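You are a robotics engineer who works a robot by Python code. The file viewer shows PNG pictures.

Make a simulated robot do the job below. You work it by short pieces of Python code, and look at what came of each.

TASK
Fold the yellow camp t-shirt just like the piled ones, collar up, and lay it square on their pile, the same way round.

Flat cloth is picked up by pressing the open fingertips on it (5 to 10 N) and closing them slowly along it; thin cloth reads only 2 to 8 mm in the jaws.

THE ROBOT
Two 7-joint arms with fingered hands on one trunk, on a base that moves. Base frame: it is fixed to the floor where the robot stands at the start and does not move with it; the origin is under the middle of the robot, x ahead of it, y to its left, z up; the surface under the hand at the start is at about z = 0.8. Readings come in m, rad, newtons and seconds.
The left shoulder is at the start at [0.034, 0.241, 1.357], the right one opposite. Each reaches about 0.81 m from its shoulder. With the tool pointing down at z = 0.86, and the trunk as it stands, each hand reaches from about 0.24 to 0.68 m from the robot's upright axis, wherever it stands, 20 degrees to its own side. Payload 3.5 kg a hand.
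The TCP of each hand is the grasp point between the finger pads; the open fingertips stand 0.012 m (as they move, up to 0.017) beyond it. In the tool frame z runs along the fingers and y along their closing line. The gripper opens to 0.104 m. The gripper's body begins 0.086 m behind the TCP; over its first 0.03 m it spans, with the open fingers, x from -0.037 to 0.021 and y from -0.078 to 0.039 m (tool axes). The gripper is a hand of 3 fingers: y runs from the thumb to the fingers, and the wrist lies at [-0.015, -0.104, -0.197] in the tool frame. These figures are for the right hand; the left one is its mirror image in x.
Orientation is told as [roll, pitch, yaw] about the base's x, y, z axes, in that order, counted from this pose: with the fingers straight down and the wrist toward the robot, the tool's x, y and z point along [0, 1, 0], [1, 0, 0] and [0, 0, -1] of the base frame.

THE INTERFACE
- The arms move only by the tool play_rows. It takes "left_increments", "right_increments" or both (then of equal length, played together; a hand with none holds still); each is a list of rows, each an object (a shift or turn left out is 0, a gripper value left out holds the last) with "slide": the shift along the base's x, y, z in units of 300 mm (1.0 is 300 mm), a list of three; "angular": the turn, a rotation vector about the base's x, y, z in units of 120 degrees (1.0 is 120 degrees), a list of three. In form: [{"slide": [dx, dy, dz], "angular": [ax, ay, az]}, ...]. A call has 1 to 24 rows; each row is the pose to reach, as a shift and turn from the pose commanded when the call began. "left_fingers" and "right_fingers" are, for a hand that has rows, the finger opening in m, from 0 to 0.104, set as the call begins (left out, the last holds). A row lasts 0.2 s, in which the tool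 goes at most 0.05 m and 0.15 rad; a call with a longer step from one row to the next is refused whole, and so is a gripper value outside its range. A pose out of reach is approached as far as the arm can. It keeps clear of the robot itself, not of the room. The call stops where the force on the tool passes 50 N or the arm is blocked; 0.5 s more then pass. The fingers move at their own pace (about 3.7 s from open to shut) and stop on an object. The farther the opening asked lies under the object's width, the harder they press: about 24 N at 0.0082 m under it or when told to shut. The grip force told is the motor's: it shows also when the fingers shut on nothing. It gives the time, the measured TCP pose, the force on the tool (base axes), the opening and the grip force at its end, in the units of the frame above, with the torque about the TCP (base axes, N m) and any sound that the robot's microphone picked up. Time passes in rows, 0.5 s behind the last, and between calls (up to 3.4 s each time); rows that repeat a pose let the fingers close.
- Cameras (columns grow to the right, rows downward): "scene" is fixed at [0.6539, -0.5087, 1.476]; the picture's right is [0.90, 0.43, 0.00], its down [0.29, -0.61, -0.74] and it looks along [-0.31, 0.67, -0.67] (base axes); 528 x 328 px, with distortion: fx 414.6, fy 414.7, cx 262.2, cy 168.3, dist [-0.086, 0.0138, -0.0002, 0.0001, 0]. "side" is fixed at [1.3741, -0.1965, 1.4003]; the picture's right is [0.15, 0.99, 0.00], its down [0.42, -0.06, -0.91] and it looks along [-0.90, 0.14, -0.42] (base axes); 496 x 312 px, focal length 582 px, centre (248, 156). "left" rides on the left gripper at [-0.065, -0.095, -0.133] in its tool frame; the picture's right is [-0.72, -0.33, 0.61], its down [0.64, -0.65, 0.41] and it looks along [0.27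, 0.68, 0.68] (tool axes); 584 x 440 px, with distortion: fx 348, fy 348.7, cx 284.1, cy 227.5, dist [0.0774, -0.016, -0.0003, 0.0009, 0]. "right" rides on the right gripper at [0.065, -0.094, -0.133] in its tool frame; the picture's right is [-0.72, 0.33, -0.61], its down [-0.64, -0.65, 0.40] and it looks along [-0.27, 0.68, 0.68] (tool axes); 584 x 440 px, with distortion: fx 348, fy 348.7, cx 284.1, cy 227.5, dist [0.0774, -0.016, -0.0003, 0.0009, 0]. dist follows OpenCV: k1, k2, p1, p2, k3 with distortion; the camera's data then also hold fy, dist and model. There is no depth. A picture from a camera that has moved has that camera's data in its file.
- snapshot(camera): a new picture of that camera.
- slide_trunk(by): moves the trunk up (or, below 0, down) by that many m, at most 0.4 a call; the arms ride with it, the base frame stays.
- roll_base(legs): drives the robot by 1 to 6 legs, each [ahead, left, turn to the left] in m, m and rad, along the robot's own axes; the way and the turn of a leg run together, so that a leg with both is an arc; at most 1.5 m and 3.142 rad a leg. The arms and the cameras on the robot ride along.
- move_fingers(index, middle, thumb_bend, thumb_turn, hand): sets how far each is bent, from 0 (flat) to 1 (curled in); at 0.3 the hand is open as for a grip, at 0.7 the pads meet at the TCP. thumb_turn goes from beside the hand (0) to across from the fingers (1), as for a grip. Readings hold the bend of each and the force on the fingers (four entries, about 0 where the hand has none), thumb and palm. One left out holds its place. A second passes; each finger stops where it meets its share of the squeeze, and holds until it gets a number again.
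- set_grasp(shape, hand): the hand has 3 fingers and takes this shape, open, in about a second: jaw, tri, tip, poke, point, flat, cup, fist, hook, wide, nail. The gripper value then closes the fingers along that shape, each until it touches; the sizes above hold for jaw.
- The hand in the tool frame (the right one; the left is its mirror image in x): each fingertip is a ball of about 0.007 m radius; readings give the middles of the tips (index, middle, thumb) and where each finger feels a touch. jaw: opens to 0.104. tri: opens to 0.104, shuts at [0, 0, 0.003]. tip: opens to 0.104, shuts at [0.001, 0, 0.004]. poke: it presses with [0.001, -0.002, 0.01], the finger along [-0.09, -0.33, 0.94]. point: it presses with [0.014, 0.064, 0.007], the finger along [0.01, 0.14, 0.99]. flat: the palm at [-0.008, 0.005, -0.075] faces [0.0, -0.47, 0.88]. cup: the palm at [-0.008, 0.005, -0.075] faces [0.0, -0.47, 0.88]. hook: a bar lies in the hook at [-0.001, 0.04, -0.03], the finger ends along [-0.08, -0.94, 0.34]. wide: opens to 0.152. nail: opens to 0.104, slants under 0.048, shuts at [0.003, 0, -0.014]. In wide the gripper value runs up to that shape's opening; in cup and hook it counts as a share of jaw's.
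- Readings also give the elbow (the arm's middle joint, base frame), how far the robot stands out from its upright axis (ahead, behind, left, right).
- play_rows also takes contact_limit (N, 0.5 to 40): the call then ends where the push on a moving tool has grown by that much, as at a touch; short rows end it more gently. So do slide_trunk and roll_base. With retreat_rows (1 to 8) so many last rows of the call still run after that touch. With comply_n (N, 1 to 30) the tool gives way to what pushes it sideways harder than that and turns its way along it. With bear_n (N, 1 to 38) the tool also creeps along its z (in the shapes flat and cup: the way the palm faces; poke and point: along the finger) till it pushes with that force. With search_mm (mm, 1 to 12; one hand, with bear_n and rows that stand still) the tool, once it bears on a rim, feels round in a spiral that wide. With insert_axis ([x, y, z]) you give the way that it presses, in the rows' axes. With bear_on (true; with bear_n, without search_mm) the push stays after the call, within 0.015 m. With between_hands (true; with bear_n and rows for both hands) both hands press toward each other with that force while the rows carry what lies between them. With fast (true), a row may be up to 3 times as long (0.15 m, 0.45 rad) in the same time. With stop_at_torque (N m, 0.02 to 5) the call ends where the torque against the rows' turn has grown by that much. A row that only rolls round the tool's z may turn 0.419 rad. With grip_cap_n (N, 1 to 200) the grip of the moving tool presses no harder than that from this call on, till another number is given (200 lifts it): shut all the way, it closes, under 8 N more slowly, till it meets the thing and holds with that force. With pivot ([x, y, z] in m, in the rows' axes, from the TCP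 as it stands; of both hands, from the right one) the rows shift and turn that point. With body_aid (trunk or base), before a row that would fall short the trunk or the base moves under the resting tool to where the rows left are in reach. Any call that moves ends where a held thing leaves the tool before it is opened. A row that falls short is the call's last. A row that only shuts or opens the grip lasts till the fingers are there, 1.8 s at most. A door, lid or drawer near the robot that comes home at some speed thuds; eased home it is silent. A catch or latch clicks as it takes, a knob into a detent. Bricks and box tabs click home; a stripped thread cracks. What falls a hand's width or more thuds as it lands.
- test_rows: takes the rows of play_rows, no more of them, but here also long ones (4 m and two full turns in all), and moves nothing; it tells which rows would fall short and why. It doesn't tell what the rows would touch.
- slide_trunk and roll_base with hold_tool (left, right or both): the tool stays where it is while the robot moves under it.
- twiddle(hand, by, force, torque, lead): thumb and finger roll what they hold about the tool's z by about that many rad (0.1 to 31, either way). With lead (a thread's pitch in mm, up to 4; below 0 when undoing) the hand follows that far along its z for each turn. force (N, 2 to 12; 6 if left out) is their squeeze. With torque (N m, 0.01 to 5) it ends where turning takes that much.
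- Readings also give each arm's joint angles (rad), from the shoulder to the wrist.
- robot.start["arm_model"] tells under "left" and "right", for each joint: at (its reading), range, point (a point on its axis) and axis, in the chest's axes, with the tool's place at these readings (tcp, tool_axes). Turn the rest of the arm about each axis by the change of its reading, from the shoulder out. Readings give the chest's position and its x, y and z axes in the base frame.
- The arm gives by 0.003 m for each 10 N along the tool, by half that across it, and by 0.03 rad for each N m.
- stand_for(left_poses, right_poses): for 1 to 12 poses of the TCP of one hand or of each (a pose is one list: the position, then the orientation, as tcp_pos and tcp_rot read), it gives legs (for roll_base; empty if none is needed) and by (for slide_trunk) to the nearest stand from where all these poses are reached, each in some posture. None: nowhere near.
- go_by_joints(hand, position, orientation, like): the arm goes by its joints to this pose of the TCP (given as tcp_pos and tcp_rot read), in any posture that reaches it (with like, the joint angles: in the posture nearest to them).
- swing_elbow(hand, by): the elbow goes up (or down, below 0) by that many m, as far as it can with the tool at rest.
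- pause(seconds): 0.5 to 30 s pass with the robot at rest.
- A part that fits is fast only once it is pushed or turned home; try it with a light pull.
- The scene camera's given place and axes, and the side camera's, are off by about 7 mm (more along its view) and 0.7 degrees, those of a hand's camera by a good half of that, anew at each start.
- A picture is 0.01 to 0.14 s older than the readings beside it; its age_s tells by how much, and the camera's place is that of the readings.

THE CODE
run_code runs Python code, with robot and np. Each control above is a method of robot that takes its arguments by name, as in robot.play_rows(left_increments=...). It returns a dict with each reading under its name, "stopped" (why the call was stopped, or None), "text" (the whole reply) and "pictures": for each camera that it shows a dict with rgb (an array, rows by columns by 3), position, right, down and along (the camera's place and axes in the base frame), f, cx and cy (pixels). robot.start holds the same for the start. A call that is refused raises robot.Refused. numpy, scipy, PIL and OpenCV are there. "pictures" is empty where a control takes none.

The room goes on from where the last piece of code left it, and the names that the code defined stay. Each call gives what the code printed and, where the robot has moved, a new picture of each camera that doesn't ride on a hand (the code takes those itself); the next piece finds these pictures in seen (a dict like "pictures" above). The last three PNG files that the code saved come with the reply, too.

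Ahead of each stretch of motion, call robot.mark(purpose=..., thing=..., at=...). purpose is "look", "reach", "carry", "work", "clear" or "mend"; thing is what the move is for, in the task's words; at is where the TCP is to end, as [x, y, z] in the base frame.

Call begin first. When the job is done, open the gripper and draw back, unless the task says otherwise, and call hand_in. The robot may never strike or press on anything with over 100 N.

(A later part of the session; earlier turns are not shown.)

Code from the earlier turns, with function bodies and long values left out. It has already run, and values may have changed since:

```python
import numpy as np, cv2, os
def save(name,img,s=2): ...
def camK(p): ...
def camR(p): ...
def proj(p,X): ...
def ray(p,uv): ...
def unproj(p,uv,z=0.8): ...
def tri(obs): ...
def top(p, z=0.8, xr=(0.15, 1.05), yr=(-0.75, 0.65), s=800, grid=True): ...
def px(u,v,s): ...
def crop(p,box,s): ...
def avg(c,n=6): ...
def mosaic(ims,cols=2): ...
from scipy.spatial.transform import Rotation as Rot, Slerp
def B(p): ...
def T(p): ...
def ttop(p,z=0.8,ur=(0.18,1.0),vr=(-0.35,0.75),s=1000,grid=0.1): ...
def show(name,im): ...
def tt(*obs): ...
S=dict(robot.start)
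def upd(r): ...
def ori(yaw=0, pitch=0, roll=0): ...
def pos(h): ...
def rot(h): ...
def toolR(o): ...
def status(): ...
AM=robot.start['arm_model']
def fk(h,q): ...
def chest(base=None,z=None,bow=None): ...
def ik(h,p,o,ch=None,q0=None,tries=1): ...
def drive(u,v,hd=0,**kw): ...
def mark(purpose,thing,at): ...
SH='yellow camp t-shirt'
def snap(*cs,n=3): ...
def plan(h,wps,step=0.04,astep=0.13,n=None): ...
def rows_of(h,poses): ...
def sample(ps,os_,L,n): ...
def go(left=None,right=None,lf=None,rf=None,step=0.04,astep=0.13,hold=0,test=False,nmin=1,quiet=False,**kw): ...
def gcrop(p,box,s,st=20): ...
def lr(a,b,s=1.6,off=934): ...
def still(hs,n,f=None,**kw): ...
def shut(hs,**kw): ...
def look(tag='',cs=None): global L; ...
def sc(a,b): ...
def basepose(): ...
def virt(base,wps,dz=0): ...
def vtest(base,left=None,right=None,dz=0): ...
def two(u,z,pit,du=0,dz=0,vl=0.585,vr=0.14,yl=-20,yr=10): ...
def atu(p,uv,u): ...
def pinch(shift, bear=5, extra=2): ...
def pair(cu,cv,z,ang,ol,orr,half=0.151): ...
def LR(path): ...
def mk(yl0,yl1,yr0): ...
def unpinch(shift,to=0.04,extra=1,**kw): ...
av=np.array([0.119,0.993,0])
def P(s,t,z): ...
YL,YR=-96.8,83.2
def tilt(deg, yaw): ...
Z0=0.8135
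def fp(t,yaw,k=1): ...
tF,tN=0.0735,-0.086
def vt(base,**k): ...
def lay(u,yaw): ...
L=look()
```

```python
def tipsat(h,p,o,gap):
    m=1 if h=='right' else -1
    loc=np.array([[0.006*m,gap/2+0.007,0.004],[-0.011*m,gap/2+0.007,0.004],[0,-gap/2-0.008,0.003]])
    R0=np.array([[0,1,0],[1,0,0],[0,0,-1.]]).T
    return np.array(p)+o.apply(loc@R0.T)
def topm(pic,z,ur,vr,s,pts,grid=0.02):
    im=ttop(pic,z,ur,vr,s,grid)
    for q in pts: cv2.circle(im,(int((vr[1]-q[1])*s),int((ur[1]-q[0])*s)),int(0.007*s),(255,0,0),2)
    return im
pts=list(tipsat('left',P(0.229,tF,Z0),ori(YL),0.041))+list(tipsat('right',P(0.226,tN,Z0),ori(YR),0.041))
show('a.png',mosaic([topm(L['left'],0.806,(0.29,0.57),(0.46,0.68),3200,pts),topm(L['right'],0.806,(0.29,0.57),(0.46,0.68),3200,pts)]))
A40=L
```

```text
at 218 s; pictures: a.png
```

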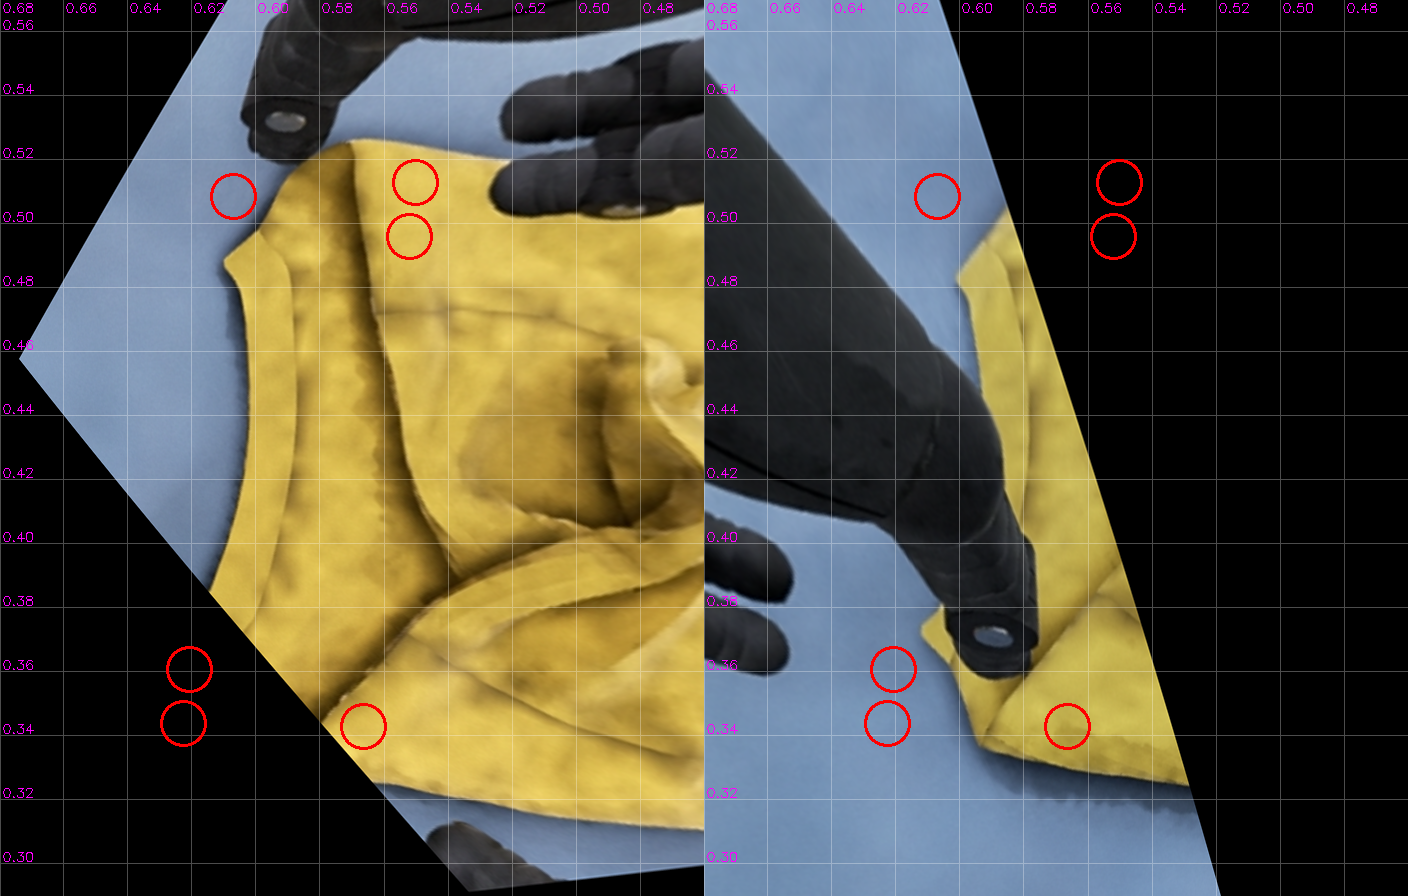

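```python
tF,tN=0.072,-0.085
mark('reach',SH,P(0.231,tF,Z0))
go(left=[(P(0.231,tF,0.8145),ori(YL))],right=[(P(0.228,tN,0.8145),ori(YR))],step=0.015)
pinch({'left':-0.018*av,'right':-0.018*av},bear=5)
L=look()
```

```text
left pos [0.504 0.58  0.816] rpy [  0.  -0. -97.] F [0.7 0.1 1.7] gap 0.0412 grip 0.0 q [ 1.08  0.41 -1.1   0.61  1.77 -1.3  -1.74] elb [0.27 0.7  1.11]
right pos [0.347 0.596 0.815] rpy [ 0. -0. 83.] F [ 0.4 -0.7  3. ] gap 0.0418 grip 0.0 q [ 1.04 -0.32 -1.6   0.87  1.17 -0.7  -0.28] elb [0.25 0.24 1.09]
t 219.0 base [-0.031  0.359] 0.2 chest [0.002 0.362 1.258] stopped None
["left joints allow a turn about the tool's z of: [0.0, -1.396]", "right joints allow a turn about the tool's z of: [0.698, -0.175]"]
left pos [0.502 0.562 0.814] rpy [ -0.   0. -97.] F [-0.6  0.4  4.5] gap 0.0 grip 24.1 q [ 1.07  0.39 -1.11  0.65  1.75 -1.28 -1.69] elb [0.27 0.69 1.11]
right pos [0.345 0.578 0.815] rpy [ 0.  0. 83.] F [-0.2 -1.   4.1] gap 0.0 grip 24.4 q [ 1.04 -0.24 -1.61  0.98  1.13 -0.71 -0.22] elb [0.25 0.22 1.09]
t 222.1 base [-0.031  0.359] 0.2 chest [1.000e-03 3.610e-01 1.258e+00] stopped None
at 222 s; pictures: scene, side, a.png, b.png
```

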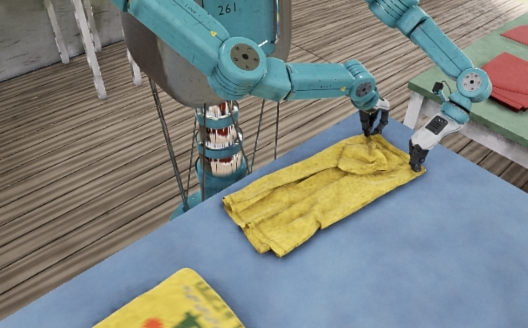

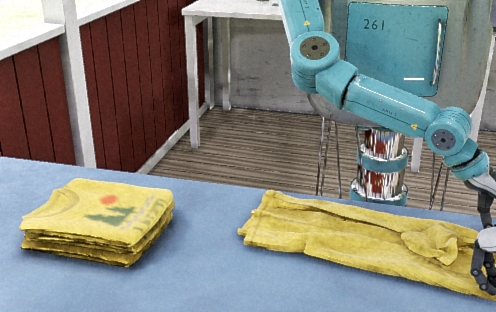

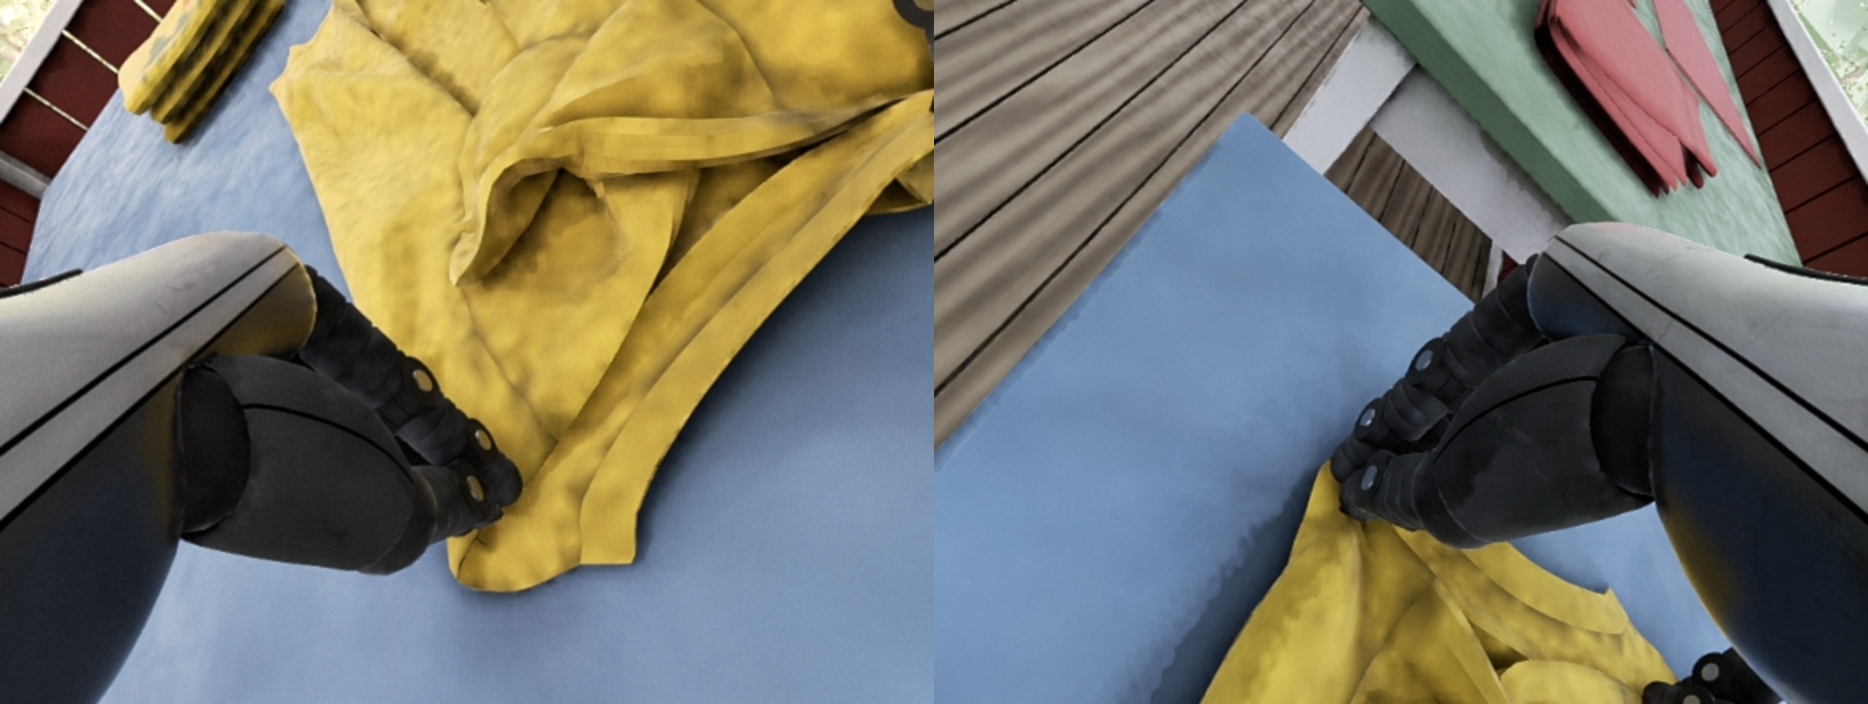

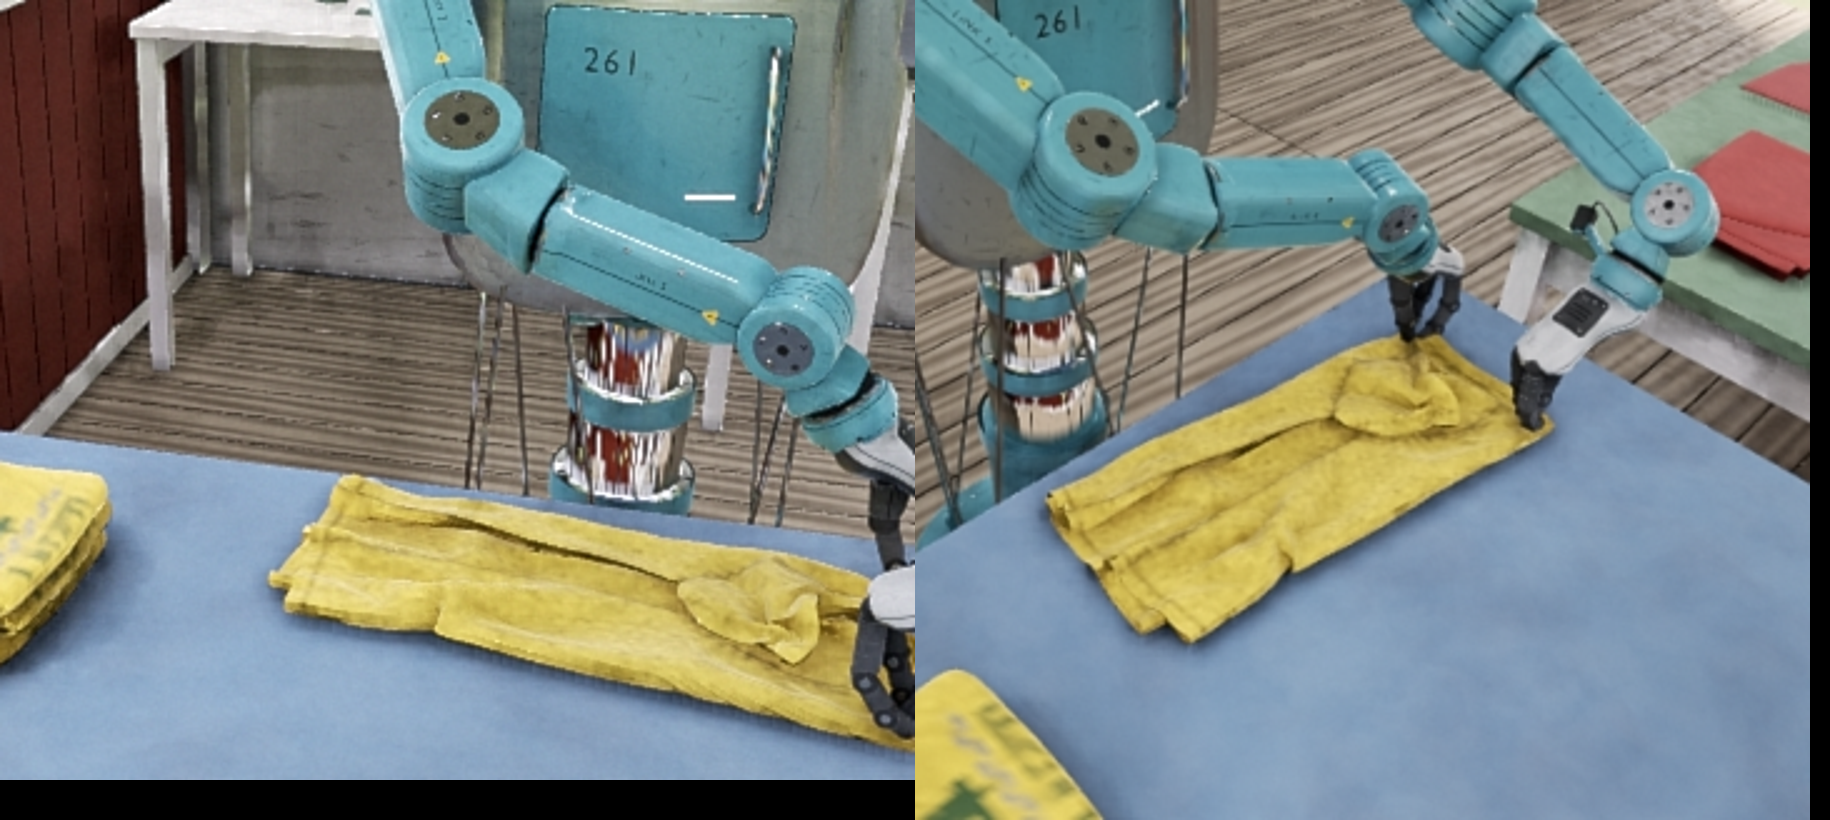

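```python
mark('work',SH,P(0,tF,Z0+0.175))
go(left=[(P(0.200,tF,Z0+0.025),None),(P(0.18,tF,Z0+0.05),None)],right=[(P(0.197,tN,Z0+0.025),None),(P(0.177,tN,Z0+0.05),None)],step=0.015)
L=look()
```

```text
left pos [0.498 0.531 0.862] rpy [ -0.   0. -97.] F [-0.2  0.5 -0.9] gap 0.0 grip 6.8 q [ 1.09  0.47 -1.11  0.94  1.71 -1.29 -1.44] elb [0.27 0.72 1.12]
right pos [0.342 0.545 0.862] rpy [ 0.  0. 83.] F [-0.1 -0.4  0.5] gap 0.0 grip 23.9 q [ 1.12 -0.07 -1.58  1.32  1.06 -0.83 -0.05] elb [0.28 0.17 1.1 ]
t 223.6 base [-0.031  0.359] 0.2 chest [0.002 0.362 1.258] stopped None
["left joints allow a turn about the tool's z of: [0.349, -1.396]", "right joints allow a turn about the tool's z of: [1.222, -0.873]"]
at 224 s; pictures: scene, side, a.png, b.png
```

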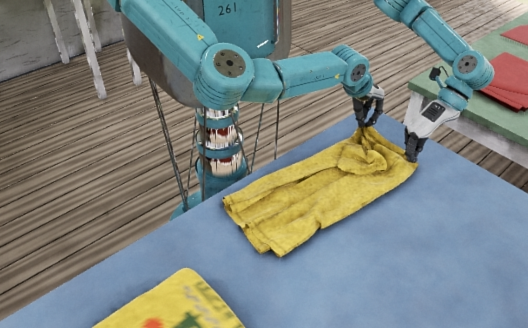

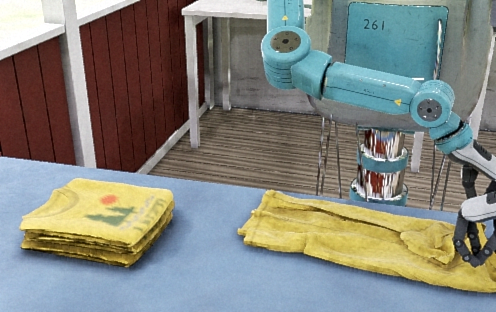

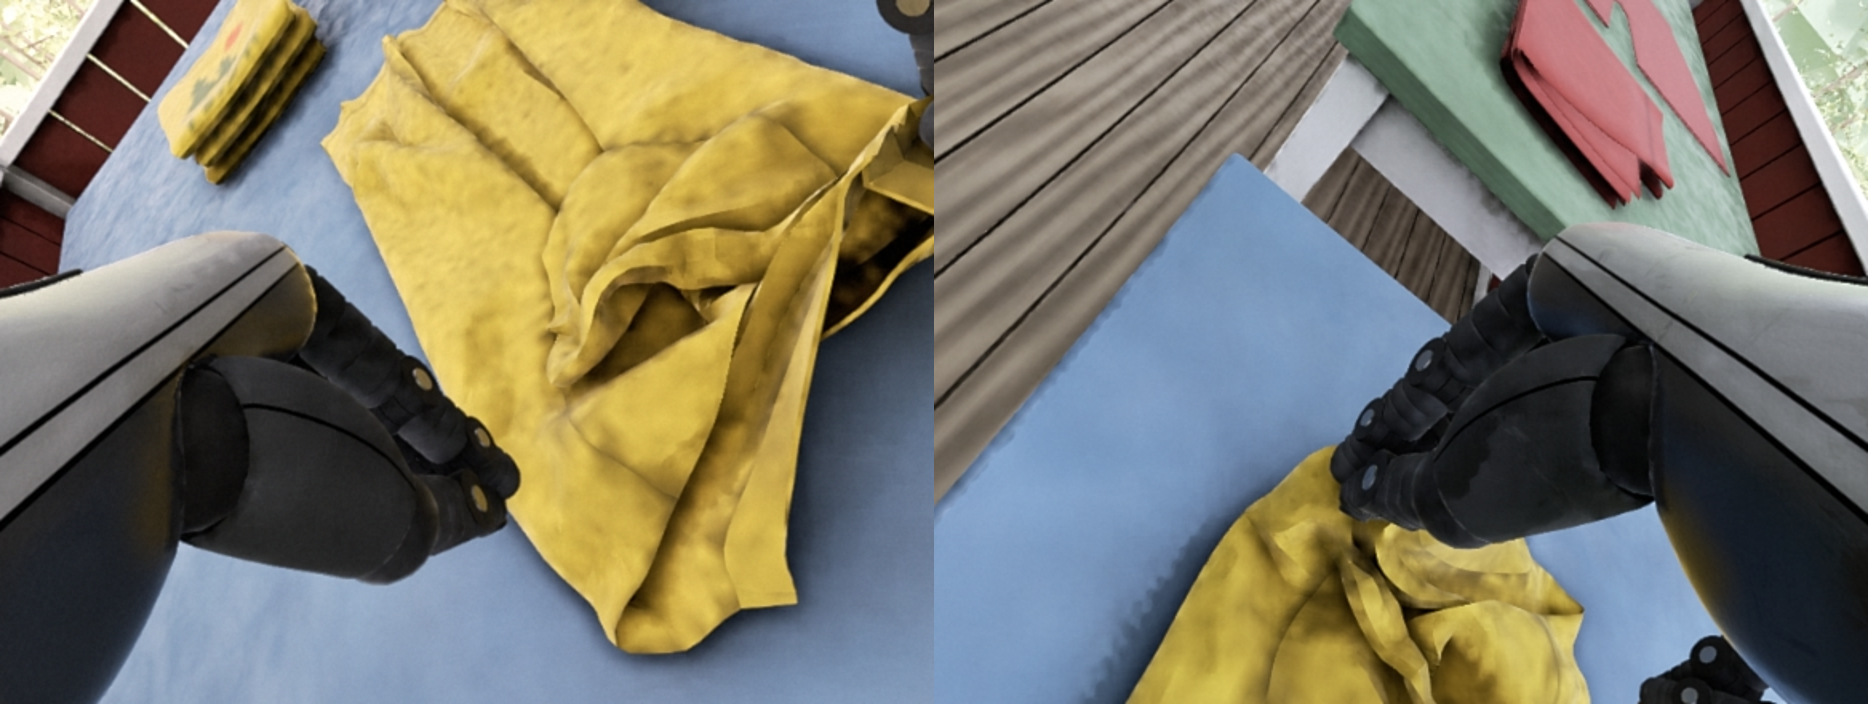

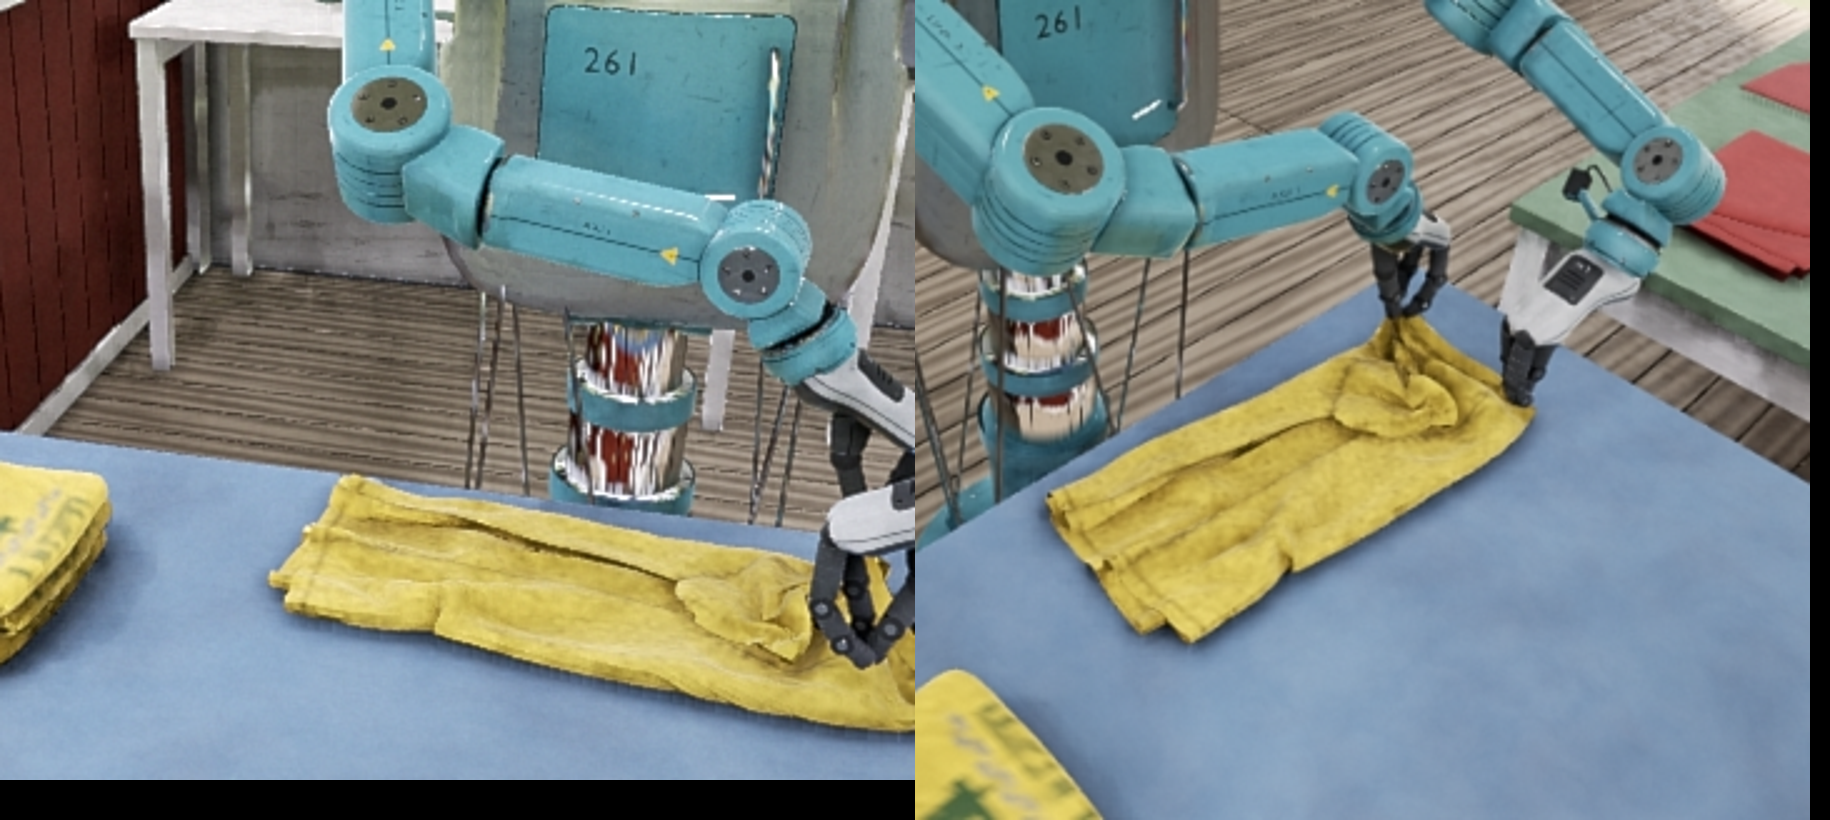

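```python
A41=L
show('a.png',mosaic([topm(L['left'],0.806,(0.33,0.57),(0.44,0.66),3600,[]),topm(L['scene'],0.806,(0.28,0.57),(0.40,0.66),2900,[])]))
show('b.png',mosaic([crop(L['left'],(300,60,584,440),2.6),crop(L['right'],(150,240,450,440),3.2)]))
print(S['left_finger_gap'],{k:v for k,v in S.items() if k.startswith('left') and ('tip' in k or 'finger' in k or 'bend' in k)})
```

```text
0.0 {'left_finger_gap': 0.0, 'left_bend': [0.7, 0.71, 0.7, 1.0], 'left_finger forces': [0.1, 0.1, 0.0, 0.1, 0.1, 0.1], 'left_fingertips': [[-0.0057, 0.0022, 0.0041], [0.0108, 0.0019, 0.0047], [0.0015, -0.0026, 0.0028]]}
at 224 s; pictures: a.png, b.png
```

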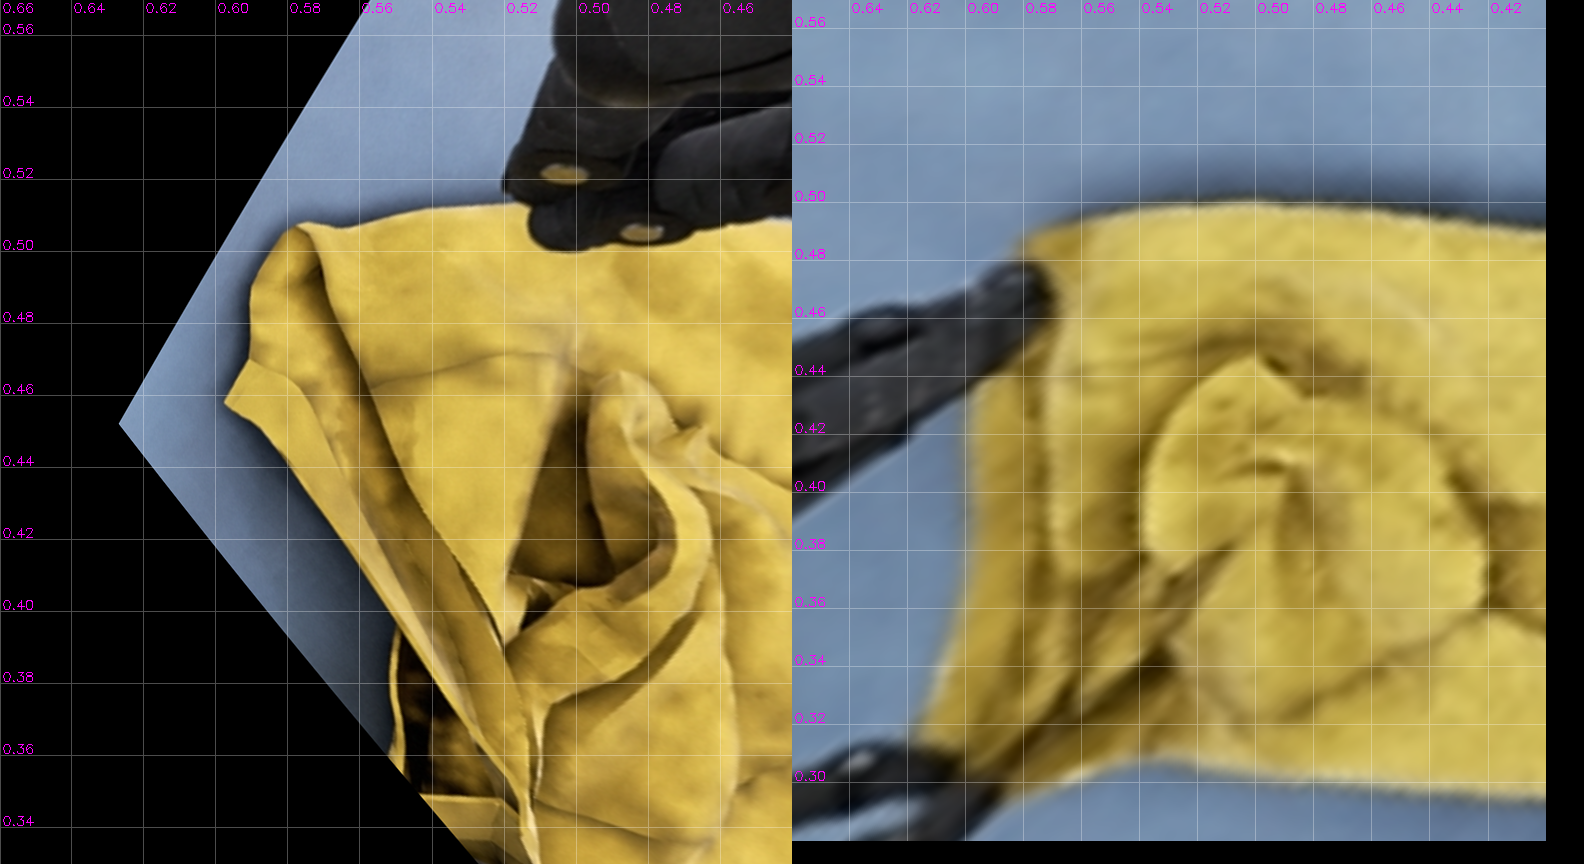

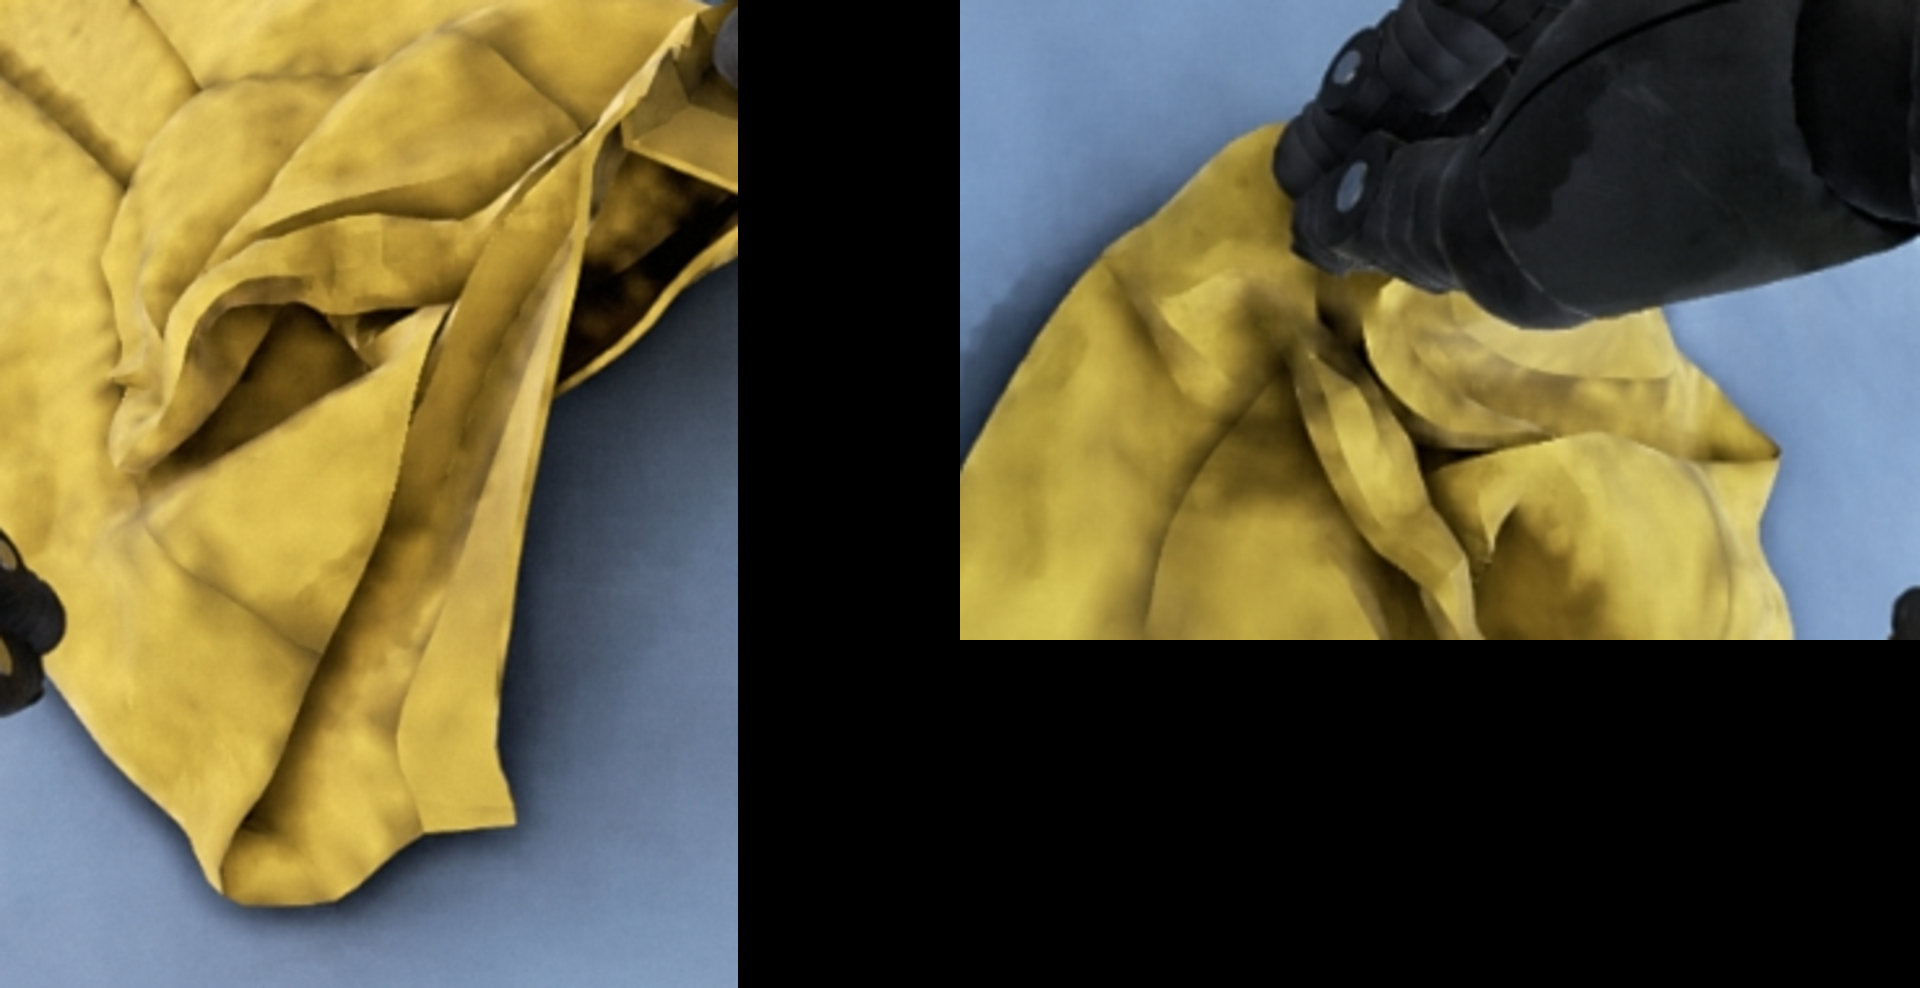

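```python
oL=ori(-91,-5,0)
print(tipsat('left',[0.487,0.573,0.815],oL,0.044).round(4))
mark('mend',SH,[0.487,0.573,0.815])
go(left=[([0.492,0.56,0.862],ori(-94,-2)),([0.487,0.573,0.845],oL)],lf=0.044,step=0.008)
go(left=[([0.487,0.573,0.8150],oL)],step=0.012,hold=1)
print(S['left_finger forces'],S['left_fingertips'])
L=look()
```

```text
[[0.4805 0.5439 0.8135]
 [0.4975 0.5436 0.8135]
 [0.4875 0.6026 0.8094]]
left pos [0.488 0.572 0.845] rpy [  0.  -5. -91.] F [ 0.1  0.  -0.7] gap 0.043 grip 0.2 q [ 0.98  0.58 -1.02  0.97  1.79 -1.24 -1.51] elb [0.24 0.75 1.1 ]
right pos [0.342 0.545 0.862] rpy [ 0.  0. 83.] F [ 0.  -0.5  0.4] gap 0.0 grip 24.2 q [ 1.12 -0.07 -1.58  1.31  1.07 -0.83 -0.05] elb [0.28 0.17 1.1 ]
t 225.6 base [-0.031  0.359] 0.2 chest [0.002 0.362 1.258] stopped None
["left joints allow a turn about the tool's z of: [0.524, -4.014]"]
left pos [0.486 0.573 0.815] rpy [  0.  -5. -91.] F [0.2 0.3 0. ] gap 0.0452 grip 0.1 q [ 0.96  0.52 -1.01  0.85  1.78 -1.23 -1.6 ] elb [0.24 0.73 1.09]
right pos [0.342 0.545 0.862] rpy [ 0.  0. 83.] F [ 0.  -0.5  0.6] gap 0.0 grip 24.4 q [ 1.12 -0.07 -1.58  1.31  1.07 -0.83 -0.05] elb [0.28 0.17 1.1 ]
t 226.9 base [-0.031  0.359] 0.2 chest [0.002 0.362 1.258] stopped None
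["left joints allow a turn about the tool's z of: [0.349, -2.094]"]
[0.0, 0.0, 0.1, 0.0, 0.1, 0.1] [[-0.0059, 0.0287, 0.0031], [0.011, 0.0283, 0.0026], [-0.0002, -0.0303, 0.0031]]
at 227 s; pictures: scene, side, a.png, b.png
```

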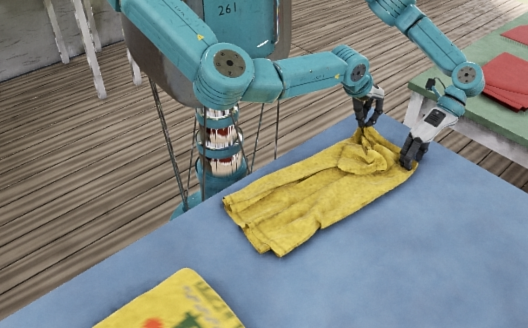

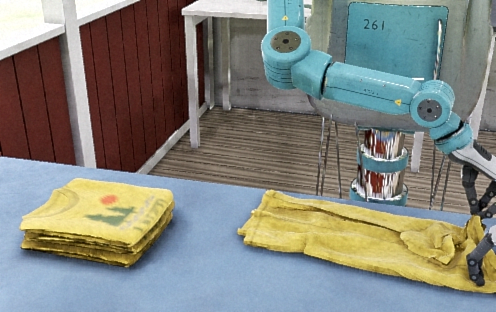

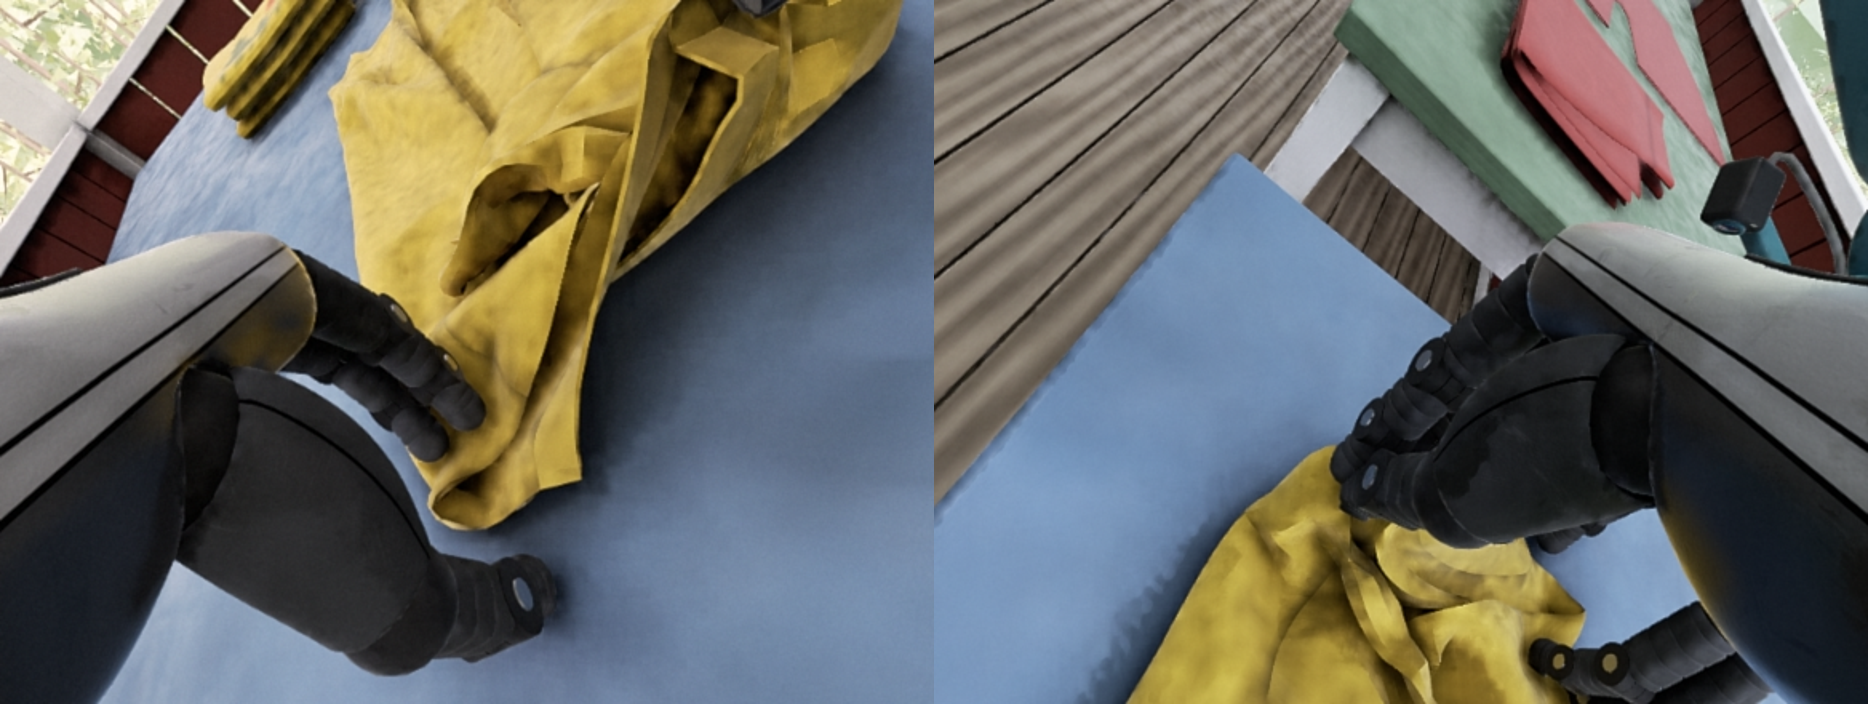

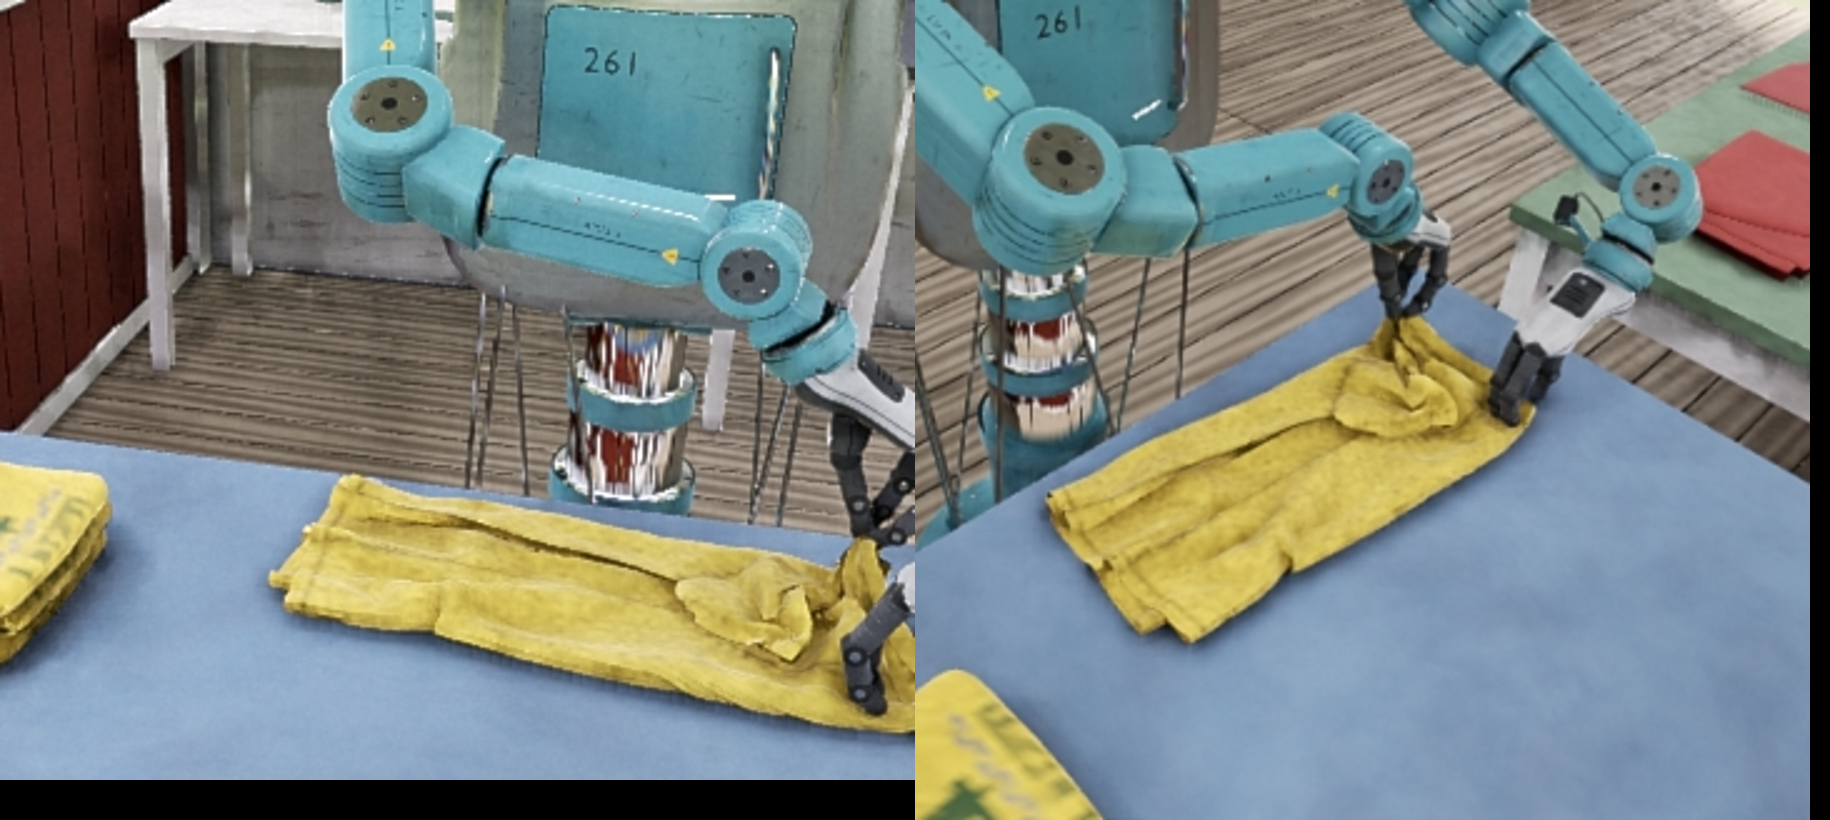

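```python
still(['left'],3,bear_n=8);print(pos('left'),S['left_finger forces'])
pinch({'left':np.array([0,-0.019,0])},bear=8)
print(S['left_finger forces'],S['left_fingertips'])
L0=snap('left')
mark('work',SH,P(0,tF,Z0+0.175))
go(left=[(pos('left')+[0.002,-0.006,0.022],None),(P(0.174,0.066,Z0+0.05),ori(YL))],step=0.015,hold=2)
L=look()
show('c.png',crop(L0['left'],(200,100,584,440),2.5))
```

```text
[0.48688396 0.57269128 0.8149    ] [0.1, 0.0, 0.1, 0.1, 9.5, 0.0]
left pos [0.488 0.553 0.814] rpy [  0.  -5. -91.] F [-0.2  0.8  9.1] gap 0.0 grip 23.9 q [ 0.96  0.49 -1.01  0.87  1.76 -1.2  -1.56] elb [0.24 0.72 1.09]
right pos [0.342 0.545 0.862] rpy [ 0.  0. 83.] F [-0.1 -0.8  0.6] gap 0.0 grip 24.7 q [ 1.12 -0.07 -1.58  1.31  1.07 -0.83 -0.05] elb [0.28 0.17 1.1 ]
t 231.0 base [-0.031  0.359] 0.2 chest [1.000e-03 3.620e-01 1.258e+00] stopped None
[0.1, 0.0, 0.0, 0.0, 0.0, 0.1] [[-0.007, 0.0016, 0.0042], [0.0079, 0.0007, 0.0032], [-0.0008, -0.0111, 0.0045]]
left pos [0.49  0.526 0.859] rpy [ -0.   0. -97.] F [ 0.5  0.3 -0.9] gap 0.0 grip 23.8 q [ 1.05  0.48 -1.07  1.02  1.66 -1.28 -1.39] elb [0.26 0.72 1.11]
right pos [0.342 0.545 0.862] rpy [ 0.  0. 83.] F [ 0.  -1.1  0.6] gap 0.0 grip 23.9 q [ 1.12 -0.07 -1.58  1.31  1.07 -0.83 -0.05] elb [0.28 0.17 1.1 ]
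t 232.3 base [-0.031  0.359] 0.2 chest [0.002 0.362 1.258] stopped None
["left joints allow a turn about the tool's z of: [0.524, -1.222]"]
at 233 s; pictures: scene, side, a.png, b.png, c.png
```

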